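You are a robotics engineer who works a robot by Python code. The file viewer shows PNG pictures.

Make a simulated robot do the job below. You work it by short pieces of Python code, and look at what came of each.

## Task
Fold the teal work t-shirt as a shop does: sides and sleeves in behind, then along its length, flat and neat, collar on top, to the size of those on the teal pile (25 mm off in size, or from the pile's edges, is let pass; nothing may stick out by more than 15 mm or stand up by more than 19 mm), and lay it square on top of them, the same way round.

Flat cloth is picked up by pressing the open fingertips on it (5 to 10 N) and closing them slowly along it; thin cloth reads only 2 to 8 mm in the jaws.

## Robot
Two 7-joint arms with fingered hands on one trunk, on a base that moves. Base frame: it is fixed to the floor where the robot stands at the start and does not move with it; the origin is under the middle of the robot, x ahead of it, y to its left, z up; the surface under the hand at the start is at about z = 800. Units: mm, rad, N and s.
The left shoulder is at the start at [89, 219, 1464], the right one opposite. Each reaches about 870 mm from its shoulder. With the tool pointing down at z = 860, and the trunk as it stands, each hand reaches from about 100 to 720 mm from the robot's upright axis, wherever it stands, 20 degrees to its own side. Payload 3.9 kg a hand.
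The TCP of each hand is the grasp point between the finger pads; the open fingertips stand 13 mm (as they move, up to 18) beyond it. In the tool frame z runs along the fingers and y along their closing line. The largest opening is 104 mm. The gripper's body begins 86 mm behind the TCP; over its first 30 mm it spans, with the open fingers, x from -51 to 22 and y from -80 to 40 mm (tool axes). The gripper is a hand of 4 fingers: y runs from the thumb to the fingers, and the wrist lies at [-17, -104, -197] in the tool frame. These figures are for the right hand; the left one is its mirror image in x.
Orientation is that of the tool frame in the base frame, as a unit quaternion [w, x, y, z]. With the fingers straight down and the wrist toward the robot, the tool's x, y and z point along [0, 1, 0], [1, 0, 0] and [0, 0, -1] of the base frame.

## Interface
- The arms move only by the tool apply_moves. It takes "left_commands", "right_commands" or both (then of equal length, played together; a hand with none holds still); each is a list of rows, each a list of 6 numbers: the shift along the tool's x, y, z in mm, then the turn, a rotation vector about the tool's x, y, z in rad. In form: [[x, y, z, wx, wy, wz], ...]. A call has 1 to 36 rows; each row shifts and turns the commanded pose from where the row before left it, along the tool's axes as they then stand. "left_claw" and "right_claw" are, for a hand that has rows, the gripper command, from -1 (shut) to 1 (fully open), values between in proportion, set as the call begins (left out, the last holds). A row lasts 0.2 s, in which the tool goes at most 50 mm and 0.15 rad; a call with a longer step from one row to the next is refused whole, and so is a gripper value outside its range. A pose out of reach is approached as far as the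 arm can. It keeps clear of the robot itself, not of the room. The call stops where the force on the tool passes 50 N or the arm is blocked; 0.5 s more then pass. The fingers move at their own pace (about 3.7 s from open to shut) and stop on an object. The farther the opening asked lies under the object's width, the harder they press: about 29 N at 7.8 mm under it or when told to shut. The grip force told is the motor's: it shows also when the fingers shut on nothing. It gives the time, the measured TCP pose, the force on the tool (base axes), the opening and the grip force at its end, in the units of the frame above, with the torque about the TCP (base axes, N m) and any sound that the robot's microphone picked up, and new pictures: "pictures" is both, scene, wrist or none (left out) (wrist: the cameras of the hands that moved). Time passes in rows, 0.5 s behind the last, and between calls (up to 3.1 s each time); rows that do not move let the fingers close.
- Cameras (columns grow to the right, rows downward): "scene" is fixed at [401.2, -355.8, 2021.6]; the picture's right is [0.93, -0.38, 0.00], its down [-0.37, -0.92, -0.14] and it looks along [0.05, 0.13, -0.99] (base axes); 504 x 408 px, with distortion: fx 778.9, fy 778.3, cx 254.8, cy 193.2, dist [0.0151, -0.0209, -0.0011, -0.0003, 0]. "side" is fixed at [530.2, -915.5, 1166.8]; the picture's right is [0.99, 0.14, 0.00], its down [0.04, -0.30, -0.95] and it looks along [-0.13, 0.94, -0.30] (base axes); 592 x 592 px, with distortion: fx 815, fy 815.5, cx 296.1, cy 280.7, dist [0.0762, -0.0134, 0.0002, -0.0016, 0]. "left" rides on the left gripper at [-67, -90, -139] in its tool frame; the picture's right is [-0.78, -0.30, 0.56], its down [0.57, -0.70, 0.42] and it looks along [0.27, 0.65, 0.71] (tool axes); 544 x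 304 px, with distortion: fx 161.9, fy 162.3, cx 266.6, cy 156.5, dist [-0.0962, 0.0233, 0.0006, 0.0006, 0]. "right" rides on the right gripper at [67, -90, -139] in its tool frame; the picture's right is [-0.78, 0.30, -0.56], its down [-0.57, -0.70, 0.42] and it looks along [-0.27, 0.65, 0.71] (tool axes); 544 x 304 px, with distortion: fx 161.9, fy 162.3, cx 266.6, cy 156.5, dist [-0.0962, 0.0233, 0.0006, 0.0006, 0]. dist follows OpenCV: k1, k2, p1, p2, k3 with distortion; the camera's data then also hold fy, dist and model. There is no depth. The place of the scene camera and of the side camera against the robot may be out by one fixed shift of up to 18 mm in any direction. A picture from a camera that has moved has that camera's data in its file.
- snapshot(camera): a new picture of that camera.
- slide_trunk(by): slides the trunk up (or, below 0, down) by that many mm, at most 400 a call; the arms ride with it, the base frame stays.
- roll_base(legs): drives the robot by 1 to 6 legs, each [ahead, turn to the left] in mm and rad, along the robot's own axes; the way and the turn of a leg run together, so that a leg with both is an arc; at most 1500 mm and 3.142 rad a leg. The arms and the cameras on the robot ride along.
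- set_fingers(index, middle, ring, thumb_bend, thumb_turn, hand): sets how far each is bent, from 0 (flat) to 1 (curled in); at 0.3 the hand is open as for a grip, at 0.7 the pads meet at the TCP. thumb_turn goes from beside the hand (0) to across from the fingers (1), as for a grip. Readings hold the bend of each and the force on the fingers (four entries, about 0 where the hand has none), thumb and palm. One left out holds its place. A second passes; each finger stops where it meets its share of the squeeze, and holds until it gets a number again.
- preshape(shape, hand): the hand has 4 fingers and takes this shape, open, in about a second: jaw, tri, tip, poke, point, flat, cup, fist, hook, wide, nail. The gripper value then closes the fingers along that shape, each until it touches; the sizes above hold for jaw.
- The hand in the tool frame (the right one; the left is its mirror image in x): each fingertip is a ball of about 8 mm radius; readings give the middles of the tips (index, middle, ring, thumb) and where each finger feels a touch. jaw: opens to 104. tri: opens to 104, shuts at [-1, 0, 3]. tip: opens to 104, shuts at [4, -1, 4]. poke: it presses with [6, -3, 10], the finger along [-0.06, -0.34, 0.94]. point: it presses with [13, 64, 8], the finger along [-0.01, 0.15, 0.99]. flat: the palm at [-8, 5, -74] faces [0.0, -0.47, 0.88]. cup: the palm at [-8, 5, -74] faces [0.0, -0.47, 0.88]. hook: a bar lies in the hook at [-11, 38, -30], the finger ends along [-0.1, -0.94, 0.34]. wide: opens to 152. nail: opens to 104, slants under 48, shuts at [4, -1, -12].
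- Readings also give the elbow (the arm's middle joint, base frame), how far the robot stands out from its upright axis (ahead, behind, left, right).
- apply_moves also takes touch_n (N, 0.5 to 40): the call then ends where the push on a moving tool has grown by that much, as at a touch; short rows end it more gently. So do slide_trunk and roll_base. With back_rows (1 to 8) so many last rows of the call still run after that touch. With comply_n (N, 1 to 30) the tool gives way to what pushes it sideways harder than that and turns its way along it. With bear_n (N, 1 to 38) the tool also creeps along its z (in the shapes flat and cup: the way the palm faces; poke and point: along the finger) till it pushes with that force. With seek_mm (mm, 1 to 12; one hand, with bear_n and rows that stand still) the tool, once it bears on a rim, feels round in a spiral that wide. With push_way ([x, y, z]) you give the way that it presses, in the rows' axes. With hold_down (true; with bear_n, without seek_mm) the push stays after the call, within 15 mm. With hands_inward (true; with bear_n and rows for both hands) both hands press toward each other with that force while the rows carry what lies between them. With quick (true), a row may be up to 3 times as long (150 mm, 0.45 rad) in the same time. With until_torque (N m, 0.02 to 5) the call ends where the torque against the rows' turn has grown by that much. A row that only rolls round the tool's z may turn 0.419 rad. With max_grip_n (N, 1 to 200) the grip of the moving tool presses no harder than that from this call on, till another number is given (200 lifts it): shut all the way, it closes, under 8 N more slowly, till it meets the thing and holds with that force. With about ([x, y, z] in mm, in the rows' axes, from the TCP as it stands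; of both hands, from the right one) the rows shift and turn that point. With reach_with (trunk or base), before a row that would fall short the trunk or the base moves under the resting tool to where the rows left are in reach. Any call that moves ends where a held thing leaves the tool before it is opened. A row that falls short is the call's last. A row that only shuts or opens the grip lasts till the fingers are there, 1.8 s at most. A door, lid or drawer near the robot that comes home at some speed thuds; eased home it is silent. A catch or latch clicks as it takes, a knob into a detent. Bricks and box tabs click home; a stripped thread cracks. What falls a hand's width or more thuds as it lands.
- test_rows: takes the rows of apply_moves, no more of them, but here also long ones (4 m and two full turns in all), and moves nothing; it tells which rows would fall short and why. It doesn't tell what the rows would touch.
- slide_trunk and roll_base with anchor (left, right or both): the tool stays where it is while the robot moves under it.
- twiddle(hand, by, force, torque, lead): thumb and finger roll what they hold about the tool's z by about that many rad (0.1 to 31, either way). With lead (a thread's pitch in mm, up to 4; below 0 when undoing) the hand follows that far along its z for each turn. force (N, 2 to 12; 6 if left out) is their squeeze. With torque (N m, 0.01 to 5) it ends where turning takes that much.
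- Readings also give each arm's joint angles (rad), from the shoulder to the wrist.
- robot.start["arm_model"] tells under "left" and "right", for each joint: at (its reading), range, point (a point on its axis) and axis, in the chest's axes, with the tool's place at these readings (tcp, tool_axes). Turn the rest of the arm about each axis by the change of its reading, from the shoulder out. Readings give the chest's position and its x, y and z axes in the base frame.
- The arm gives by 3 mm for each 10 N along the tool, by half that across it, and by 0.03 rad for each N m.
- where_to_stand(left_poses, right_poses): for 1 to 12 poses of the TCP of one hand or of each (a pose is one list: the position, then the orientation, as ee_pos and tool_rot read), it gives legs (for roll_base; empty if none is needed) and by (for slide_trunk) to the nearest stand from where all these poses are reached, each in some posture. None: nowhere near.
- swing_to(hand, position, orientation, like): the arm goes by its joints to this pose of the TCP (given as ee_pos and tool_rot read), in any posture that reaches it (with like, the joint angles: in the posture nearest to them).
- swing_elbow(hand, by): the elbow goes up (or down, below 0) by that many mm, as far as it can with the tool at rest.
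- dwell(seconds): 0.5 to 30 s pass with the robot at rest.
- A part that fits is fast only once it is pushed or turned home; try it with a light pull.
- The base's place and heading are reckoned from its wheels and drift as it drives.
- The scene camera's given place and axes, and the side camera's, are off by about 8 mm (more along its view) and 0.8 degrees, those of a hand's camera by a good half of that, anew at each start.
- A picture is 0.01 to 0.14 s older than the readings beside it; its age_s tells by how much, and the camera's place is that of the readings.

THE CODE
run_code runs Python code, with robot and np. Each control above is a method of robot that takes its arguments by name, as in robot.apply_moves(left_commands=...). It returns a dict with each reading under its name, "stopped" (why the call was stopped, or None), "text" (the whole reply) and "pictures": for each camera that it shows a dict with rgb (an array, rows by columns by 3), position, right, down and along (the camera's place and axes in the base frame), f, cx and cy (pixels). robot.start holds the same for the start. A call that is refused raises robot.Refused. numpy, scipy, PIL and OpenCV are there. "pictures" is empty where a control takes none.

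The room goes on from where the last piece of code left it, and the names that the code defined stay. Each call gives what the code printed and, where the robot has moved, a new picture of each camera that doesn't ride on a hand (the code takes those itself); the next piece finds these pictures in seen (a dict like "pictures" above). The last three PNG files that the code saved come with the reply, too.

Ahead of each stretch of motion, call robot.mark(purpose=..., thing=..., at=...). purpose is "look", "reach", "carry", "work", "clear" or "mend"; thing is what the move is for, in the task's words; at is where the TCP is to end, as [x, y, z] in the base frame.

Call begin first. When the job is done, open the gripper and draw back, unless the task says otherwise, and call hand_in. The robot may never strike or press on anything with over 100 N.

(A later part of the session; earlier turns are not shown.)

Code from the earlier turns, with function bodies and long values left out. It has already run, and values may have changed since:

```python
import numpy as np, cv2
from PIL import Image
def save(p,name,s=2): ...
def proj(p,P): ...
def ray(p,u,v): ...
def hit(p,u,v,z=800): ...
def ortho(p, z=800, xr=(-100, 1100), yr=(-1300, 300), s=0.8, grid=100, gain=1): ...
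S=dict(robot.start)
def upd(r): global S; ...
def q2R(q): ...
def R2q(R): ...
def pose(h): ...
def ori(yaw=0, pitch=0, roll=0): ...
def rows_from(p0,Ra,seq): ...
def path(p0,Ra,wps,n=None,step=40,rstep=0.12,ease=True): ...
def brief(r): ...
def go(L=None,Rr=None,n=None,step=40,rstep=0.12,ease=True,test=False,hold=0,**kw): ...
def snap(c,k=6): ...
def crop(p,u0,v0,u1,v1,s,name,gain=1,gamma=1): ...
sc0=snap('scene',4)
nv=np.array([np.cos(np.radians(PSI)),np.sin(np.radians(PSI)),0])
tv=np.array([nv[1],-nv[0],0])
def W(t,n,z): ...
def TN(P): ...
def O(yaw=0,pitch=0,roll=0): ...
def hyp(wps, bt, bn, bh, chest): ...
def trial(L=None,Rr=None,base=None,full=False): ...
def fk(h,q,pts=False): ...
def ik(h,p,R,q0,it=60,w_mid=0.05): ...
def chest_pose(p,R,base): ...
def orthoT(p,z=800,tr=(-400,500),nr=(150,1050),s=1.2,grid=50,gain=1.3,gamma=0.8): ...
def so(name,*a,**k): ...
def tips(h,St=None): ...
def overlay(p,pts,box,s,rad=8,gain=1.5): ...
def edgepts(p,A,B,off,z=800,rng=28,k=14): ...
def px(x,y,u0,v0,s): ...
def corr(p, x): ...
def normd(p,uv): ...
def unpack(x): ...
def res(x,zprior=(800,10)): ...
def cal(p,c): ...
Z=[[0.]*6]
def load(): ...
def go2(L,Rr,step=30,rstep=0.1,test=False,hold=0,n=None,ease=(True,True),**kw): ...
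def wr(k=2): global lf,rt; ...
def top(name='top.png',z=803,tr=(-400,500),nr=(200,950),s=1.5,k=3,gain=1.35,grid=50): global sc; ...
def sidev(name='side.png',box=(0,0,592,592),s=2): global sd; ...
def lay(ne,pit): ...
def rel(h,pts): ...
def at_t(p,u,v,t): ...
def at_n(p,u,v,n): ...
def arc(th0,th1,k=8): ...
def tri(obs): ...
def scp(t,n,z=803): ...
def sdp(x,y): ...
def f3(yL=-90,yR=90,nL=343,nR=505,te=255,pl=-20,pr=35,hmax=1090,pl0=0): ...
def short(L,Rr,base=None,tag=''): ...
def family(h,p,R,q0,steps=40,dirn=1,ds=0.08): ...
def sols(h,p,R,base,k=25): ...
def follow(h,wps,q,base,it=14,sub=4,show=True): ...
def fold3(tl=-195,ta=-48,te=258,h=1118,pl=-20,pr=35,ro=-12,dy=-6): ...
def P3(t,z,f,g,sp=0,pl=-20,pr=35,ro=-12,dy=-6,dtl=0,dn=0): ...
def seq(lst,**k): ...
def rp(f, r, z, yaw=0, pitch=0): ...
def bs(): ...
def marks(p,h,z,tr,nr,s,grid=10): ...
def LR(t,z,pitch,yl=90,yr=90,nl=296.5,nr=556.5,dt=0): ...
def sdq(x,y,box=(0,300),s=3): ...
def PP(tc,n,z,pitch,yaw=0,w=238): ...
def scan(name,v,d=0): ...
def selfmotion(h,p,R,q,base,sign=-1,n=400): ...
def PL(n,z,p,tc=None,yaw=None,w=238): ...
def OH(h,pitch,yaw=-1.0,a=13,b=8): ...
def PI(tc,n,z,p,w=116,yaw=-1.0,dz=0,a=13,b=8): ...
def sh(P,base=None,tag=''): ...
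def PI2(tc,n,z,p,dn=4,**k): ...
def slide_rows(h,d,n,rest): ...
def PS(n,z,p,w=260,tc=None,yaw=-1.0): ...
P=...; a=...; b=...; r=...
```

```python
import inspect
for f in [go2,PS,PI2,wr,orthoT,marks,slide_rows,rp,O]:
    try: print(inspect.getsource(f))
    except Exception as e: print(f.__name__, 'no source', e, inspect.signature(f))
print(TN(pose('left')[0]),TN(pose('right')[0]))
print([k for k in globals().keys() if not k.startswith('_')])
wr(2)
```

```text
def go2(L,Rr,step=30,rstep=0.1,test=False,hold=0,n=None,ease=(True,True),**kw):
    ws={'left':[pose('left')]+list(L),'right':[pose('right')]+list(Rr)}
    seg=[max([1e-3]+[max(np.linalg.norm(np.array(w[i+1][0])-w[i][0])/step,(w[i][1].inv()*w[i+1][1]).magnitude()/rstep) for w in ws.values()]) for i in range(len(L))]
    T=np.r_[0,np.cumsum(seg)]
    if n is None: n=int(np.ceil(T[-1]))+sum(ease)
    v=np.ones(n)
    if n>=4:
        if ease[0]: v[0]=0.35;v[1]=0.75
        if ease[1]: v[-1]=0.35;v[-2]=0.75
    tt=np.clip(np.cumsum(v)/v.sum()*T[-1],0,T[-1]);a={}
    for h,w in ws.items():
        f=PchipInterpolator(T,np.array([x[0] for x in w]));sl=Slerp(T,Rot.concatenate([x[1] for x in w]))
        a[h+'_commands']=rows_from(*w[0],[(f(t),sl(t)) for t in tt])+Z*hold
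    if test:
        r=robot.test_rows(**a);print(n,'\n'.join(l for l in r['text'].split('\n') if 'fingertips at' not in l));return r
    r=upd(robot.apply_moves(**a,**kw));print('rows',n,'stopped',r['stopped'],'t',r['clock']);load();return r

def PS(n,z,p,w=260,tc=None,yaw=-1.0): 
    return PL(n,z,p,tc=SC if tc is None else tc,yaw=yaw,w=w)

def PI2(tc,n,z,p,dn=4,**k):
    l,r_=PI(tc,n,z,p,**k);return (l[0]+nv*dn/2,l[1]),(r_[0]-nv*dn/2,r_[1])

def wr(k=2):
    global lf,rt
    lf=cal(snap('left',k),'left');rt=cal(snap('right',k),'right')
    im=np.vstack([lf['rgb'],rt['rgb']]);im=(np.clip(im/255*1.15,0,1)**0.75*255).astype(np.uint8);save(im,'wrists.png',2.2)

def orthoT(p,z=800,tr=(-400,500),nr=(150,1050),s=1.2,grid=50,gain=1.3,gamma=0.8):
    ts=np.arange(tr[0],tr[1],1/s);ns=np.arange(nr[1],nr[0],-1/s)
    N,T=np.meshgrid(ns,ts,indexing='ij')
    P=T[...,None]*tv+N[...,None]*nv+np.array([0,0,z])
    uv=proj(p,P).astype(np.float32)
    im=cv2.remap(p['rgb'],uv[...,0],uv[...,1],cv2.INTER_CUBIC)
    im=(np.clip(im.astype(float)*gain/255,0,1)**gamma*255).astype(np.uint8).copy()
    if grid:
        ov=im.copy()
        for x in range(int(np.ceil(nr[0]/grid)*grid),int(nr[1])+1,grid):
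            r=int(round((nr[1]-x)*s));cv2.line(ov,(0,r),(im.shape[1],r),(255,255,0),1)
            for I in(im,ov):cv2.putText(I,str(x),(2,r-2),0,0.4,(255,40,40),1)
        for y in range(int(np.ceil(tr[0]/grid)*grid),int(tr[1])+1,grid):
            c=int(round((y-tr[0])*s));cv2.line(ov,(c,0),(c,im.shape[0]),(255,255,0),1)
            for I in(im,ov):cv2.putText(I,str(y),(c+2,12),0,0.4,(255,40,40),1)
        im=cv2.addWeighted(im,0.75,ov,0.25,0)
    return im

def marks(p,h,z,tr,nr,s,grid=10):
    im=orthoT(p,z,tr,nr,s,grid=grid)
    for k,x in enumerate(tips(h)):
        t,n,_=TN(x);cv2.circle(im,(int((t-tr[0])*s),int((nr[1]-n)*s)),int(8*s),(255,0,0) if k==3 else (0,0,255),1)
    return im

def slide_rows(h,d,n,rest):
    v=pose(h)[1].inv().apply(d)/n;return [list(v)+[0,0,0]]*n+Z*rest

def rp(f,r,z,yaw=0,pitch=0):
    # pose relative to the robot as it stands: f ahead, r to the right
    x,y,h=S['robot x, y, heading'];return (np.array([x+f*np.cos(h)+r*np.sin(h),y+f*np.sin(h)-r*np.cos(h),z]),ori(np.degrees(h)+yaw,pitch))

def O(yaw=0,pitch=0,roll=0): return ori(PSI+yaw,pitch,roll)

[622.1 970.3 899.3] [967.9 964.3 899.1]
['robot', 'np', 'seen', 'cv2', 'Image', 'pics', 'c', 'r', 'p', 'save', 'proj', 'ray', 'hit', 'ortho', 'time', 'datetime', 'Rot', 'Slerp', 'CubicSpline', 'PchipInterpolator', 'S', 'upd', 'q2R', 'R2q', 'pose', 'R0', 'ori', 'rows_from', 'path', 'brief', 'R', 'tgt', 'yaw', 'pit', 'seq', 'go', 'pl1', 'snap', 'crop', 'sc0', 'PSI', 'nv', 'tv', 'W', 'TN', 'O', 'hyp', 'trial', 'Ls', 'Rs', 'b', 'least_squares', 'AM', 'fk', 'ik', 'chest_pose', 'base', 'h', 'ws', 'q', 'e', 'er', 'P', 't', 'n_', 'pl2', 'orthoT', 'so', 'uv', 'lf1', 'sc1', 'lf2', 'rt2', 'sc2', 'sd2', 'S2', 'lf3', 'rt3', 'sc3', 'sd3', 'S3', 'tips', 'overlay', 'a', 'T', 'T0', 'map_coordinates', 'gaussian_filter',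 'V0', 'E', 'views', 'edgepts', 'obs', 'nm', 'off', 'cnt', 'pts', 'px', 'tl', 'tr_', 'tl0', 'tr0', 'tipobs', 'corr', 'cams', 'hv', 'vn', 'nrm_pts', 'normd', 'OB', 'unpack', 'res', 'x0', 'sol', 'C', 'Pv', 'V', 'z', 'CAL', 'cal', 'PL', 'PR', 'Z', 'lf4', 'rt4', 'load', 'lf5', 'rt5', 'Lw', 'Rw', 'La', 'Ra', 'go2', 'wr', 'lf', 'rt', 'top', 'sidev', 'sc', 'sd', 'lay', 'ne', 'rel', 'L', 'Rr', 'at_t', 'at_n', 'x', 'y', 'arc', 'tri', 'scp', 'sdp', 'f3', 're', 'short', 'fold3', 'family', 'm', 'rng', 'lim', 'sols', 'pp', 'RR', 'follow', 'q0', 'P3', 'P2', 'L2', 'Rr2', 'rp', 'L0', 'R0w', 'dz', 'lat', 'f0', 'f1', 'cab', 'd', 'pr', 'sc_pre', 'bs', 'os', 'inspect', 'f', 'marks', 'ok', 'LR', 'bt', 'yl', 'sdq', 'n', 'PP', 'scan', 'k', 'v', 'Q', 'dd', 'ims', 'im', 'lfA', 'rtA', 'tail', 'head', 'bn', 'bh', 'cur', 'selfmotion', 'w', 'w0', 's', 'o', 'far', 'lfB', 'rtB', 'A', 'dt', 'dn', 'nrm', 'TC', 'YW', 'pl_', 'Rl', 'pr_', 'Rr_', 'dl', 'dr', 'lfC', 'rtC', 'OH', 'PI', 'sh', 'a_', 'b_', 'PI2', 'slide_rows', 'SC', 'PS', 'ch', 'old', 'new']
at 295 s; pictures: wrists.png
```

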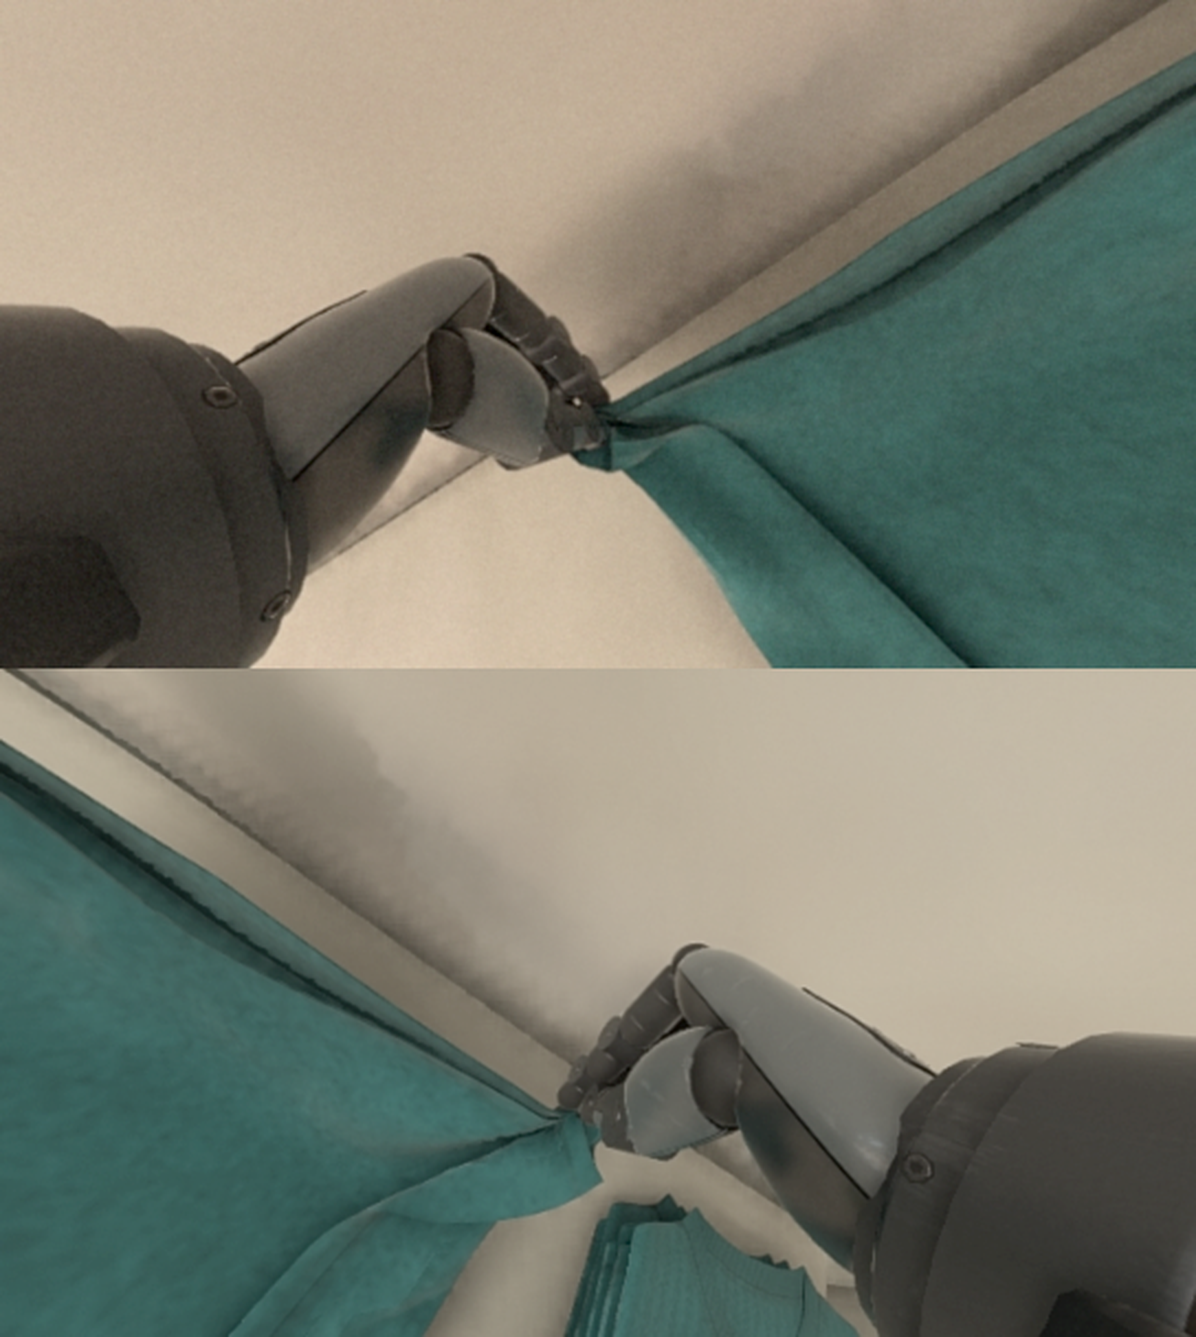

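```python
P=[PS(972,860,0,w=346,tc=789),PS(972,830,0,w=346,tc=788)]
print([TN(x[0]).round() for x in P[-1]])
robot.mark(purpose='mend',thing='teal work t-shirt: lay the opened hem down',at=list(map(float,P[-1][1][0])))
r=go2([p[0] for p in P],[p[1] for p in P],step=18)
print(r['text'][:1500])
```

```text
[array([618., 975., 830.]), array([964., 969., 830.])]
rows 6 stopped None t 297.5
left TN [617.6 972.6 832.6] F [ 0.4  0.5 -0.5] M [ 95.7 -57.5  40.5] cop y None cop x None tips z [828.6 827.3 831.7 829.9] w 0.0 [0.0, 0.1, 0.1, 0.0, 0.0, 0.0]
right TN [963.6 966.2 833.1] F [0.6 0.1 0.1] M [  3.8 -76.1  19.9] cop y None cop x None tips z [830.7 826.5 832.3 832.9] w 0.0 [0.0, 0.0, 0.1, 0.0, 0.0, 0.0]
clock: 297.5
left_ee_pos: [710.7, -906.8, 832.6]
left_tool_rot: [-0.001, 0.822, 0.569, 0.003]
left_contact_force: [0.6, 0.2, 0.5]
left_torque: [-0.02, 0.11, -0.04]
left_width: 0.0
left_gripper_force: 29.1
left_shape: jaw
left_bend: [0.7, 0.71, 0.72, 0.7, 1.0]
left_finger forces: [0.0, 0.1, 0.1, 0.0, 0.0, 0.0]
left_fingertips: [[-6.8, 6.2, 4.0], [11.6, 4.0, 5.4], [29.0, 0.0, 1.1], [2.1, -7.1, 2.7]]
left_joint angles: [1.059, 1.068, -1.621, 1.161, 1.201, -0.363, 0.705]
left_elbow: [330.9, -743.8, 1201.2]
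right_ee_pos: [589.1, -1230.8, 833.1]
right_tool_rot: [0.001, 0.821, 0.571, 0.0]
right_contact_force: [0.3, 0.5, -0.1]
right_torque: [-0.07, 0.03, -0.02]
right_width: 0.0
right_gripper_force: 29.0
right_shape: jaw
right_bend: [0.72, 0.69, 0.72, 0.73, 1.0]
right_finger forces: [0.0, 0.0, 0.1, 0.0, 0.0, 0.0]
right_fingertips: [[7.2, -1.6, 2.4], [-11.9, 5.3, 6.6], [-29.1, 0.5, 0.8], [-5.2, -0.9, 0.2]]
right_joint angles: [1.192, 0.143, -1.529, 0.84, 0.693, -0.867, 1.342]
right_elbow: [173.1, -1330.0, 1139.2]
left joints allow a turn about the tool's z of: [0.0, -1.571]
right joints allow a turn about the tool's z of: [0.349, -0.698]
trunk travel left (down, up): [-699.0, 241.0]
robot x, y, heading: [-90.8, -1033.5, -0.368]
stands out: [750.0, 240.0, 500.0, 290.0]
chest position: [-89.0, -1037.2, 1246.2]
chest axes: [[0.9328, -0.3605, -0.0002], [0.3605, 0.9328, -0.0001], [0.0002, 0.0, 1.0]]
at 298 s; pictures: scene, side
```

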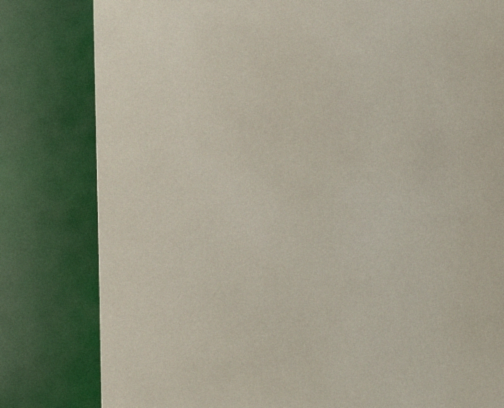

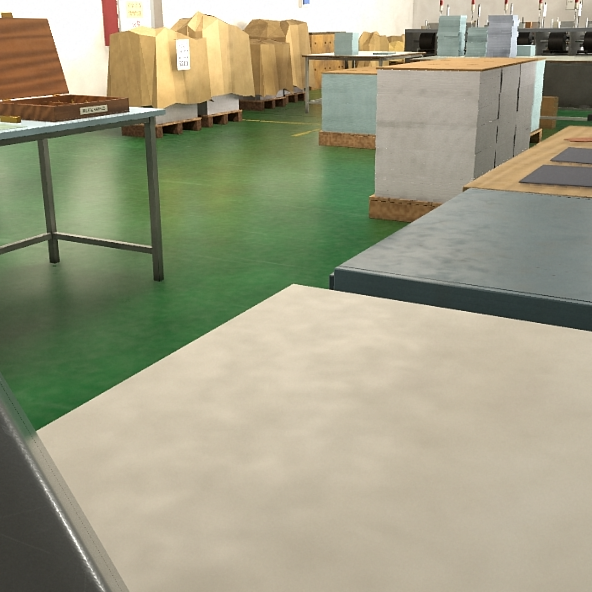

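```python
P=[PS(972,870,0,w=346,tc=788),PS(930,950,-5,w=310,tc=795),PS(820,1000,-10,w=260,tc=805)]
robot.mark(purpose='mend',thing='teal work t-shirt: let go of the hem and draw back',at=list(map(float,P[-1][1][0])))
r=upd(robot.apply_moves(left_commands=Z*4,right_commands=Z*4,left_claw=-0.45,right_claw=-0.45));load()
r=go2([p[0] for p in P],[p[1] for p in P],step=35,test=True)
if 'every row' in r['text']:
    r=go2([p[0] for p in P],[p[1] for p in P],step=35)
wr(2)
a=orthoT(lf,803,(550,1100),(250,1050),1.1);b=orthoT(rt,803,(550,1100),(250,1050),1.1)
save(np.hstack([a,b]),'o.png',1)
```

```text
left TN [617.5 972.6 832.5] F [ 0.3  0.5 -0.2] M [ 80.5 -41.1  30.4] cop y None cop x None tips z [828.  828.4 832.5 828.6] w 29.5 [0.0, 0.1, 0.0, 0.0, 0.0, 0.0]
right TN [963.6 966.4 832.9] F [ 0.5 -0.1  0.2] M [-24.3 -65.7  19.9] cop y None cop x None tips z [829.6 829.1 832.  829.6] w 29.5 [0.0, 0.0, 0.0, 0.0, 0.1, 0.0]
10 every row is in reach
rows 10 stopped None t 301.8
left TN [ 675.1  822.6 1000. ] F [ 0.6  0.3 -0.2] M [ 41.5 -81.7  54.8] cop y None cop x None tips z [ 991.8  991.8  995.9 1000.2] w 29.5 [0.0, 0.0, 0.0, 0.0, 0.0, 0.0]
right TN [935.  817.8 999.8] F [0.7 0.5 0.4] M [ 37.1 -98.1  17.1] cop y None cop x None tips z [ 992.7  992.   995.1 1000.6] w 29.5 [0.1, 0.0, 0.0, 0.0, 0.1, 0.0]
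at 302 s; pictures: scene, side, wrists.png, o.png
```

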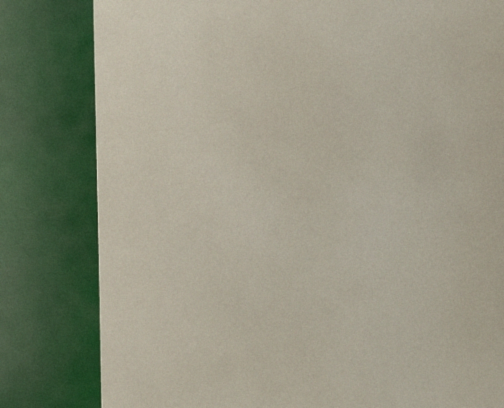

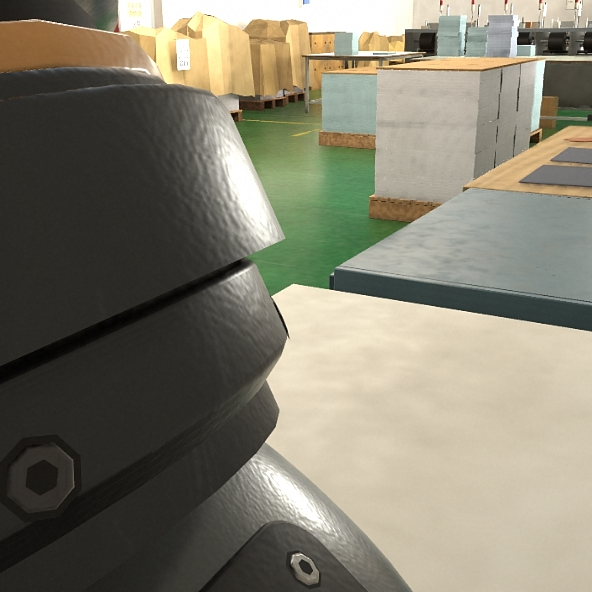

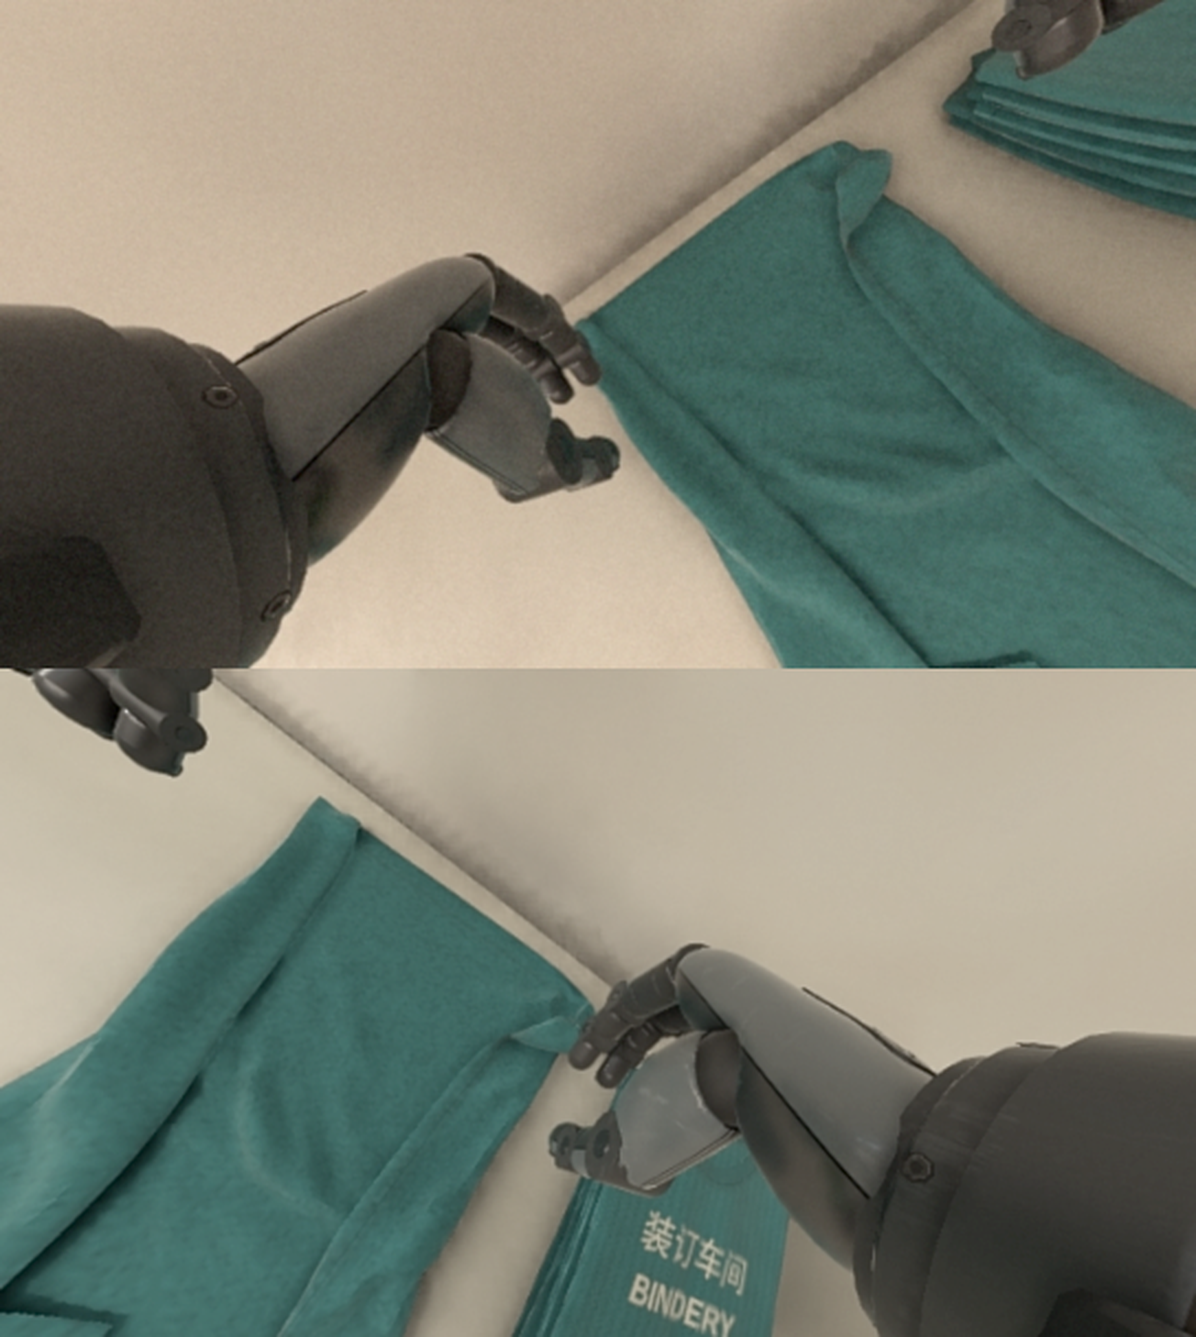

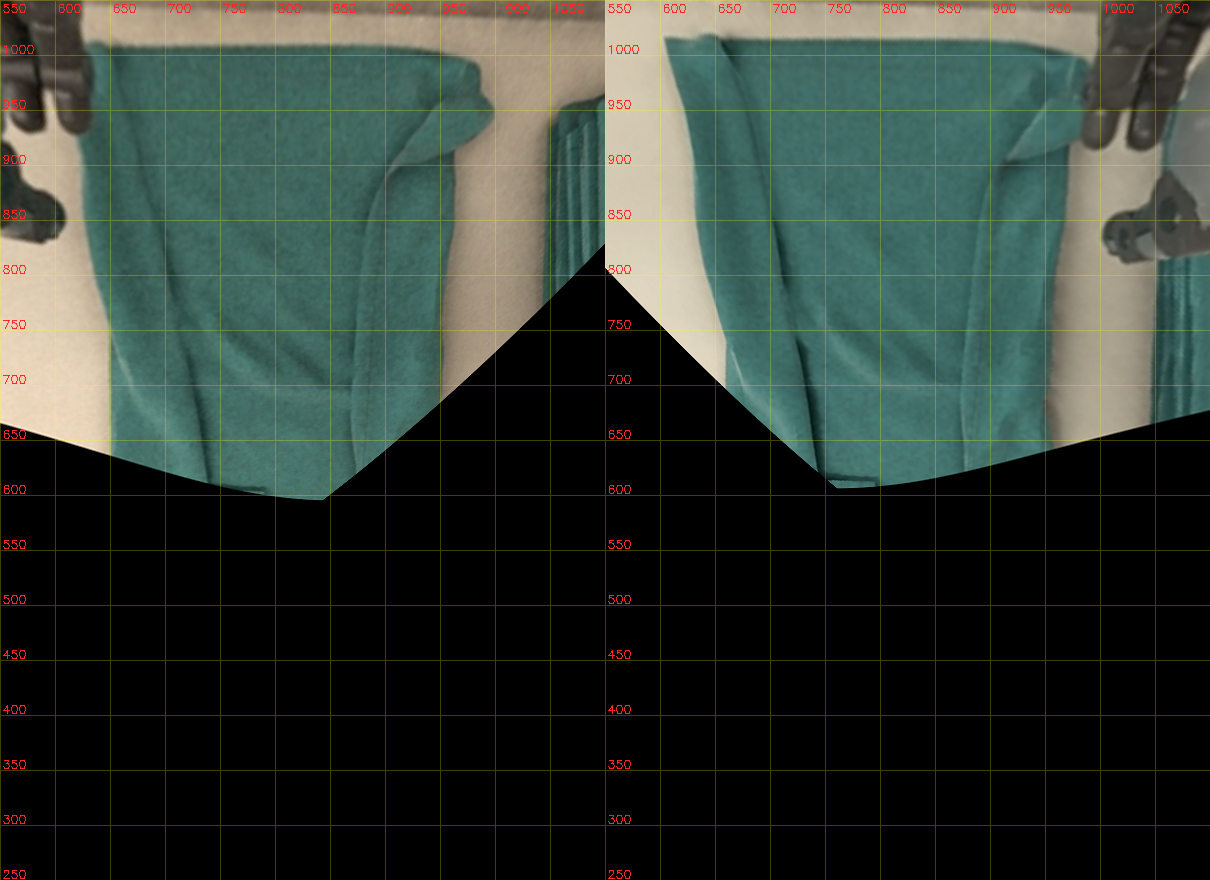

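```python
lfH,rtH=lf,rt
a=orthoT(sc0,802,(-450,550),(200,1080),1.1)
save(a,'o0.png',1)
```

```text
at 302 s; pictures: o0.png
```

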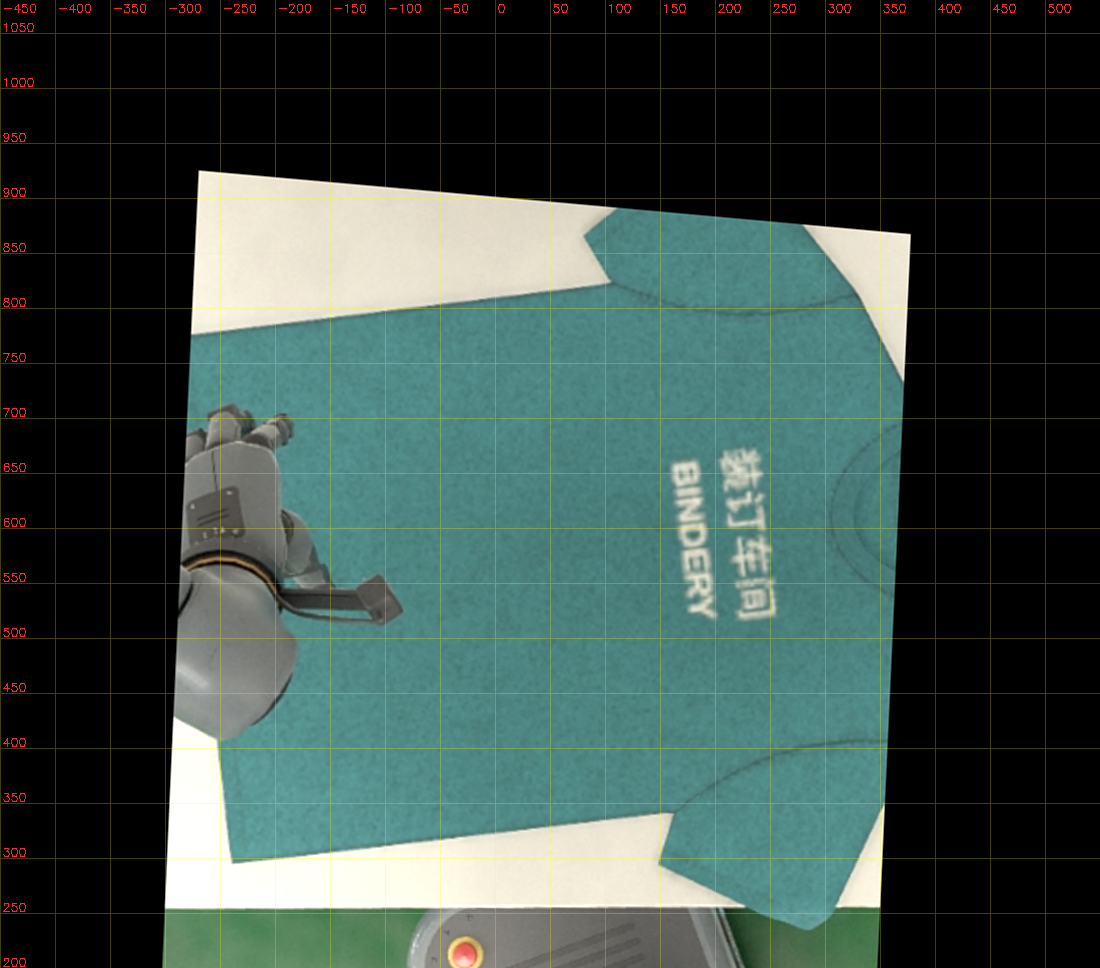

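```python
robot.mark(purpose='mend',thing='teal work t-shirt: go to the sleeves to pull them in',at=list(map(float,W(925,488,1000))))
r=upd(robot.roll_base(legs=[[-330,0]]));print(r['stopped']);bs();load()
wr(2)
a=orthoT(lf,803,(550,1100),(230,900),1.2);b=orthoT(rt,803,(550,1100),(230,900),1.2)
save(np.hstack([a,b]),'o.png',1)
```

```text
None
base t,n [995.8 -66.3] heading -1.8 chest 1246.3
left TN [664.8 495.  998.9] F [0.2 0.4 0. ] M [ 45.9 -44.8  28.1] cop y None cop x None tips z [990.7 990.6 994.8 999.1] w 29.5 [0.0, 0.0, 0.1, 0.0, 0.0, 0.0]
right TN [924.9 490.  998.9] F [0.4 0.1 0.4] M [  3.2 -74.9  13.2] cop y None cop x None tips z [991.8 991.1 994.1 999.7] w 29.5 [0.0, 0.0, 0.0, 0.0, 0.1, 0.0]
at 304 s; pictures: scene, side, wrists.png, o.png
```

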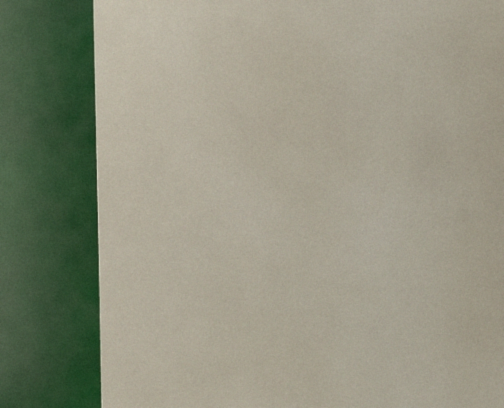

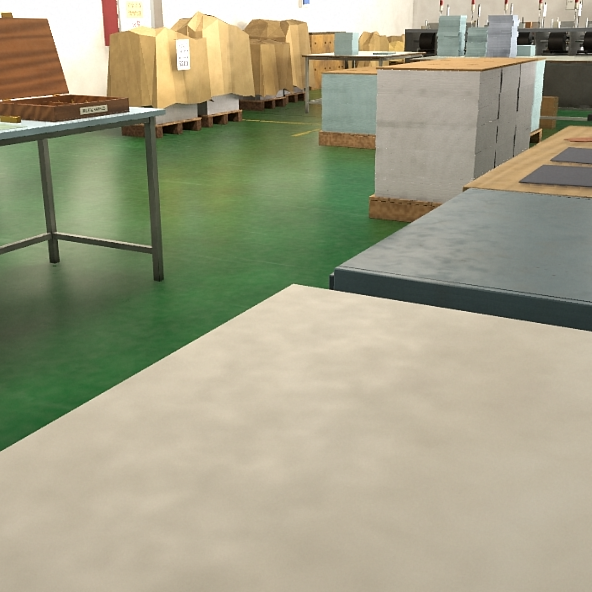

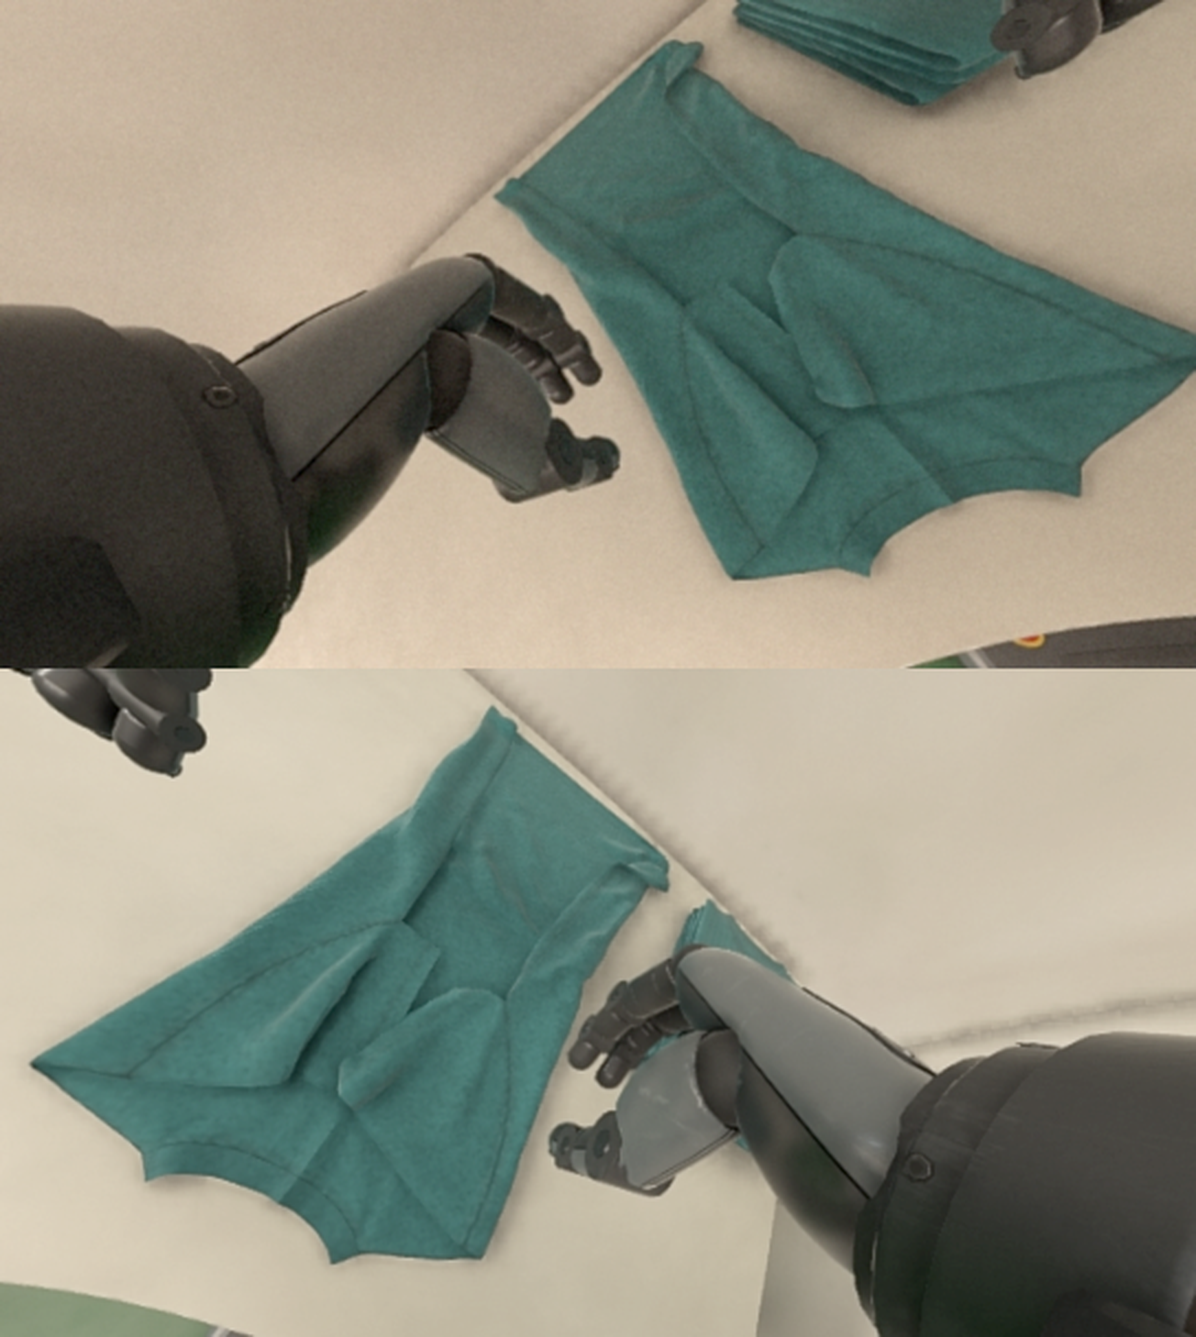

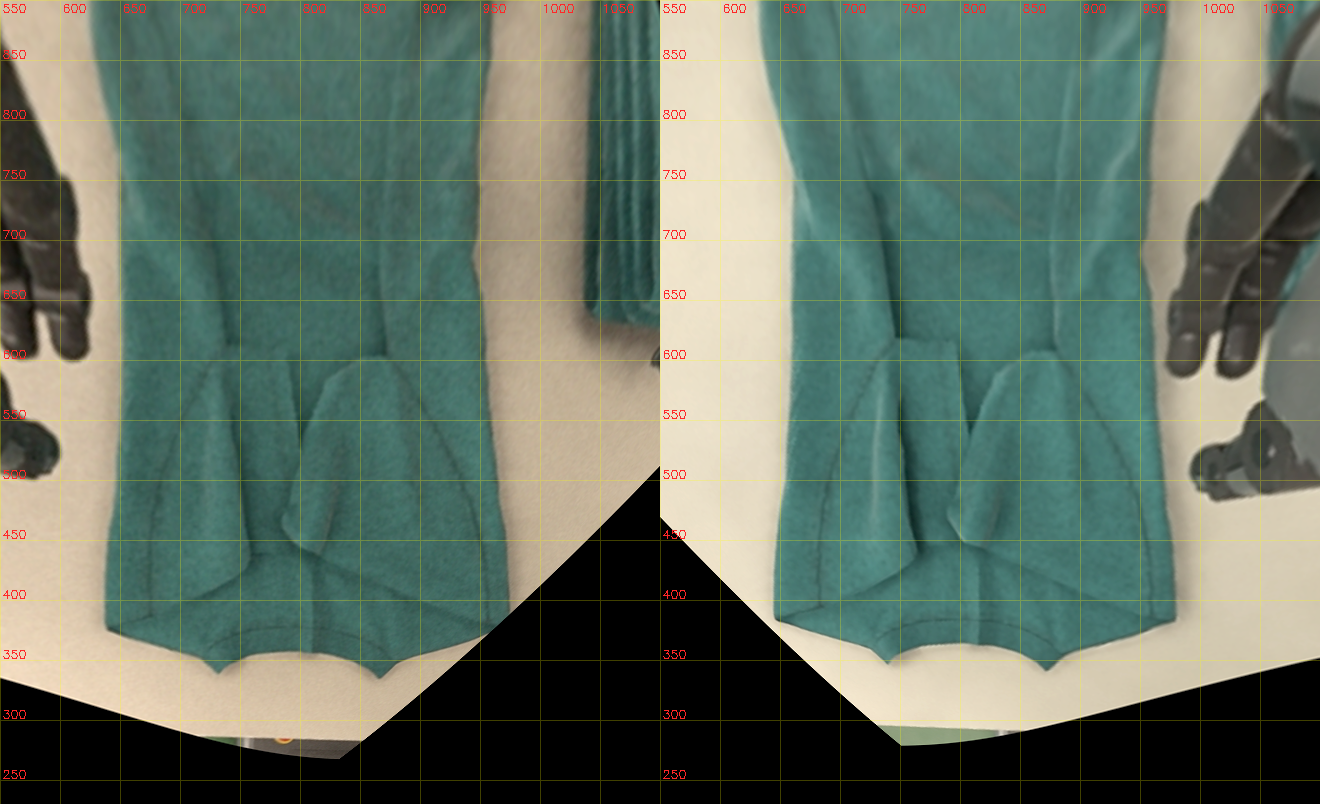

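```python
lfS,rtS=cal(snap('left',6),'left'),cal(snap('right',6),'right')
def enh(im,lo=1,hi=99.5):
    g=im[...,1].astype(float);m=(im[...,0].astype(int)<im[...,1].astype(int)-25)
    a,b=np.percentile(g[m],[lo,hi]);o=np.clip((g-a)/(b-a),0,1)*255
    return np.repeat(o[...,None],3,2).astype(np.uint8)
def gridon(im,tr,nr,s,grid=20):
    ov=im.copy();im=im.copy()
    for x in range(int(np.ceil(nr[0]/grid)*grid),int(nr[1])+1,grid):
        r=int(round((nr[1]-x)*s));cv2.line(ov,(0,r),(im.shape[1],r),(255,255,0),1)
        for I in(im,ov):cv2.putText(I,str(x),(2,r-2),0,0.4,(255,40,40),1)
    for y in range(int(np.ceil(tr[0]/grid)*grid),int(tr[1])+1,grid):
        c=int(round((y-tr[0])*s));cv2.line(ov,(c,0),(c,im.shape[0]),(255,255,0),1)
        for I in(im,ov):cv2.putText(I,str(y),(c+2,12),0,0.4,(255,40,40),1)
    return cv2.addWeighted(im,0.85,ov,0.15,0)
def eo(p,z,tr,nr,s,grid=20): return gridon(enh(orthoT(p,z,tr,nr,s,grid=0)),tr,nr,s,grid)
tr,nr=(690,910),(390,650)
save(np.hstack([eo(lfS,812,tr,nr,3),eo(rtS,812,tr,nr,3)]),'z.png',1)
```

```text
at 304 s; pictures: z.png
```

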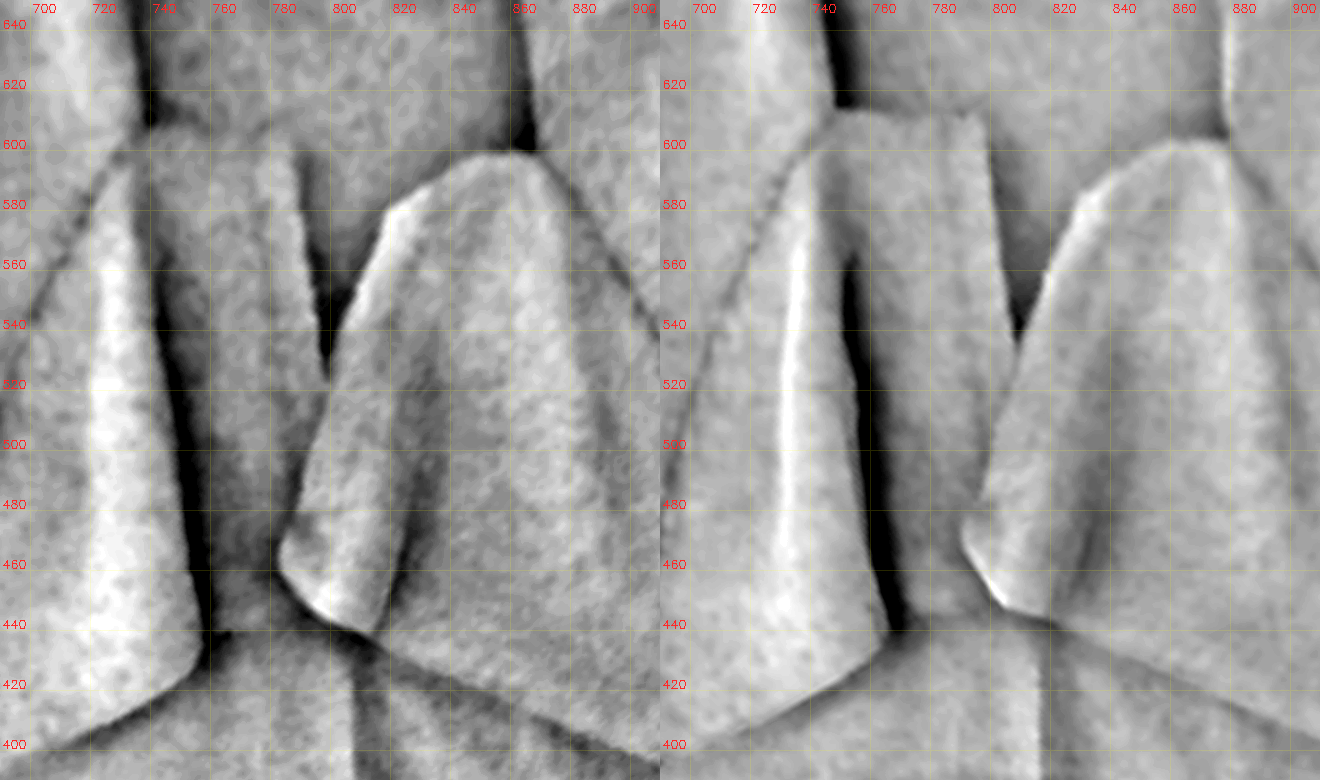

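```python
def T(h,t,n,z,yaw=0,pitch=0,roll=0): return (W(t,n,z),O(yaw,pitch,roll))
print(O(0,0,20).apply([0,0,1])@tv)
R1=[T('right',822,497,880,-15,-3),T('right',815,498,825,-15,-3),T('right',860,505,910,-10,0),T('right',938,520,992,-5,0),T('right',938,520,992,-5,0),T('right',938,520,992,-5,0),T('right',938,520,992,-5,0),T('right',938,520,992,-5,0),T('right',840,520,915,-5,0),T('right',745,520,832,-5,0)]
L1=[T('left',600,480,1000,0,-8),T('left',580,480,1000,0,-8),T('left',600,480,990,0,-8),T('left',740,480,900,5,-3),T('left',790,480,825,8,-3),T('left',664,516,992,5,0),T('left',856,516,830,5,0),T('left',700,500,960,0,-8),T('left',600,480,990,0,-8),T('left',520,480,990,0,-8)]
for base in [None,(998,20,-1.8),(1000,80,-1.8)]:
    short(L1,R1,base)
```

```text
-0.3420201433256688
 None right: row 10 (row 10: the arm would meet the robot's body; short by 38.0 mm and 0.0 rad
Traceback (most recent call last):
  File "code123", line 6, in <module>
    short(L1,R1,base)
    ~~~~~^^^^^^^^^^^^
  File "code43", line 12, in short
    if base is not None: w=hyp(w,*base)
                           ~~~^^^^^^^^^
TypeError: hyp() missing 1 required positional argument: 'chest'
at 304 s; pictures: scene, side
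```

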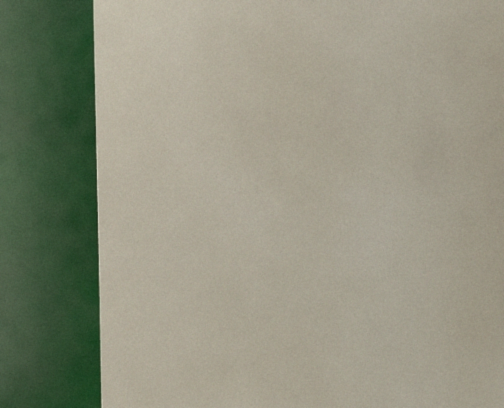

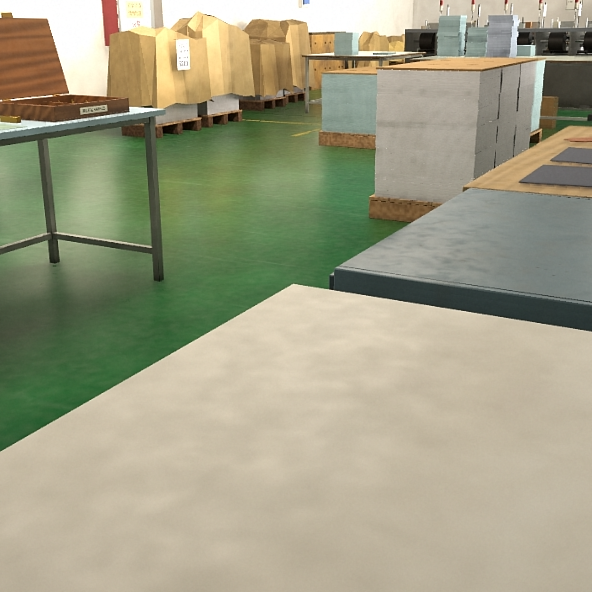

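```python
for yw,pt,ro in [(-5,0,15),(5,0,15),(10,0,0),(10,0,15),(0,8,20)]:
    R1[-1]=T('right',745,520,832,yw,pt,ro);R1[-2]=T('right',840,520,915,yw/2,pt/2,ro/2)
    short(L1,R1,None,str((yw,pt,ro)))
R1[-1]=T('right',745,520,832,-5,0,0);R1[-2]=T('right',840,520,915,-5,0,0)
for base in [(996,-66,8,1246),(996,-66,16,1246)]:
    short(L1,R1,base)
```

```text
(-5, 0, 15) None every row is in reach
(5, 0, 15) None every row is in reach
(10, 0, 0) None right: row 10 (row 10: the arm would meet the robot's body; short by 16.0 mm and 0.017 rad
(10, 0, 15) None every row is in reach
(0, 8, 20) None every row is in reach
 (996, -66, 8, 1246) every row is in reach
 (996, -66, 16, 1246) every row is in reach
at 304 s; pictures: scene, side
```

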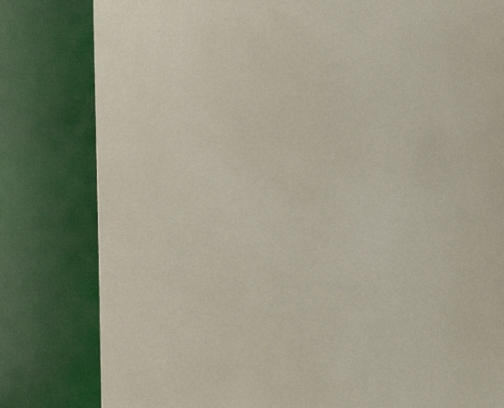

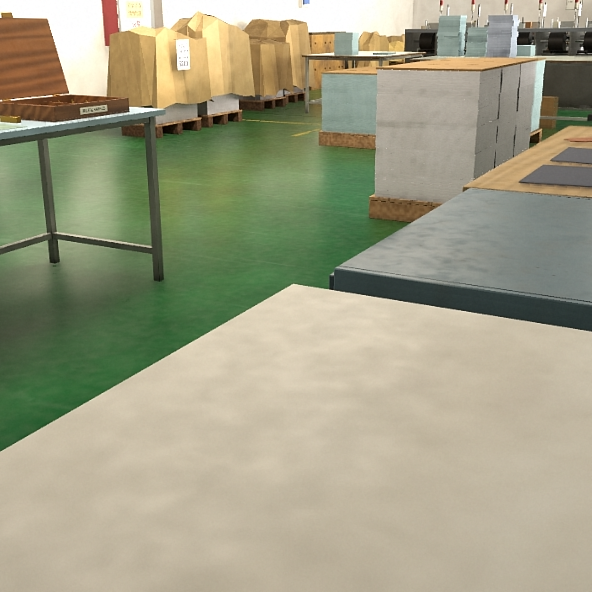

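```python
L=[T('left',630,490,985,2,-8),T('left',610,485,965,5,-8)]
Rr=[T('right',850,495,915,-10,-5),T('right',816,498,836,-15,-3)]
robot.mark(purpose='mend',thing='teal work t-shirt: reach for the right sleeve',at=list(map(float,Rr[-1][0])))
r=go2(L,Rr,step=30,test=True)
if 'every row' in r['text']:
    r=go2(L,Rr,step=30,left_claw=-0.25,right_claw=-0.25)
wr(2)
tr,nr=(720,900),(400,600)
save(np.hstack([marks(rt,'right',812,tr,nr,3.2,20),marks(lf,'right',812,tr,nr,3.2,20)]),'z.png',1)
```

```text
9 every row is in reach
rows 9 stopped None t 306.5
left TN [609.8 483.4 966.1] F [ 0.2  0.4 -0.2] M [ 62.7 -33.8  25. ] cop y None cop x None tips z [958.7 958.5 961.9 967.8] w 38.8 [0.1, 0.0, 0.0, 0.0, 0.0, 0.1]
right TN [816.2 496.5 837.7] F [0.7 0.  0.4] M [ -37.6 -105.4   45.5] cop y None cop x None tips z [832.5 832.5 835.7 836.5] w 38.2 [0.0, 0.0, 0.0, 0.0, 0.1, 0.1]
at 306 s; pictures: scene, side, wrists.png, z.png
```

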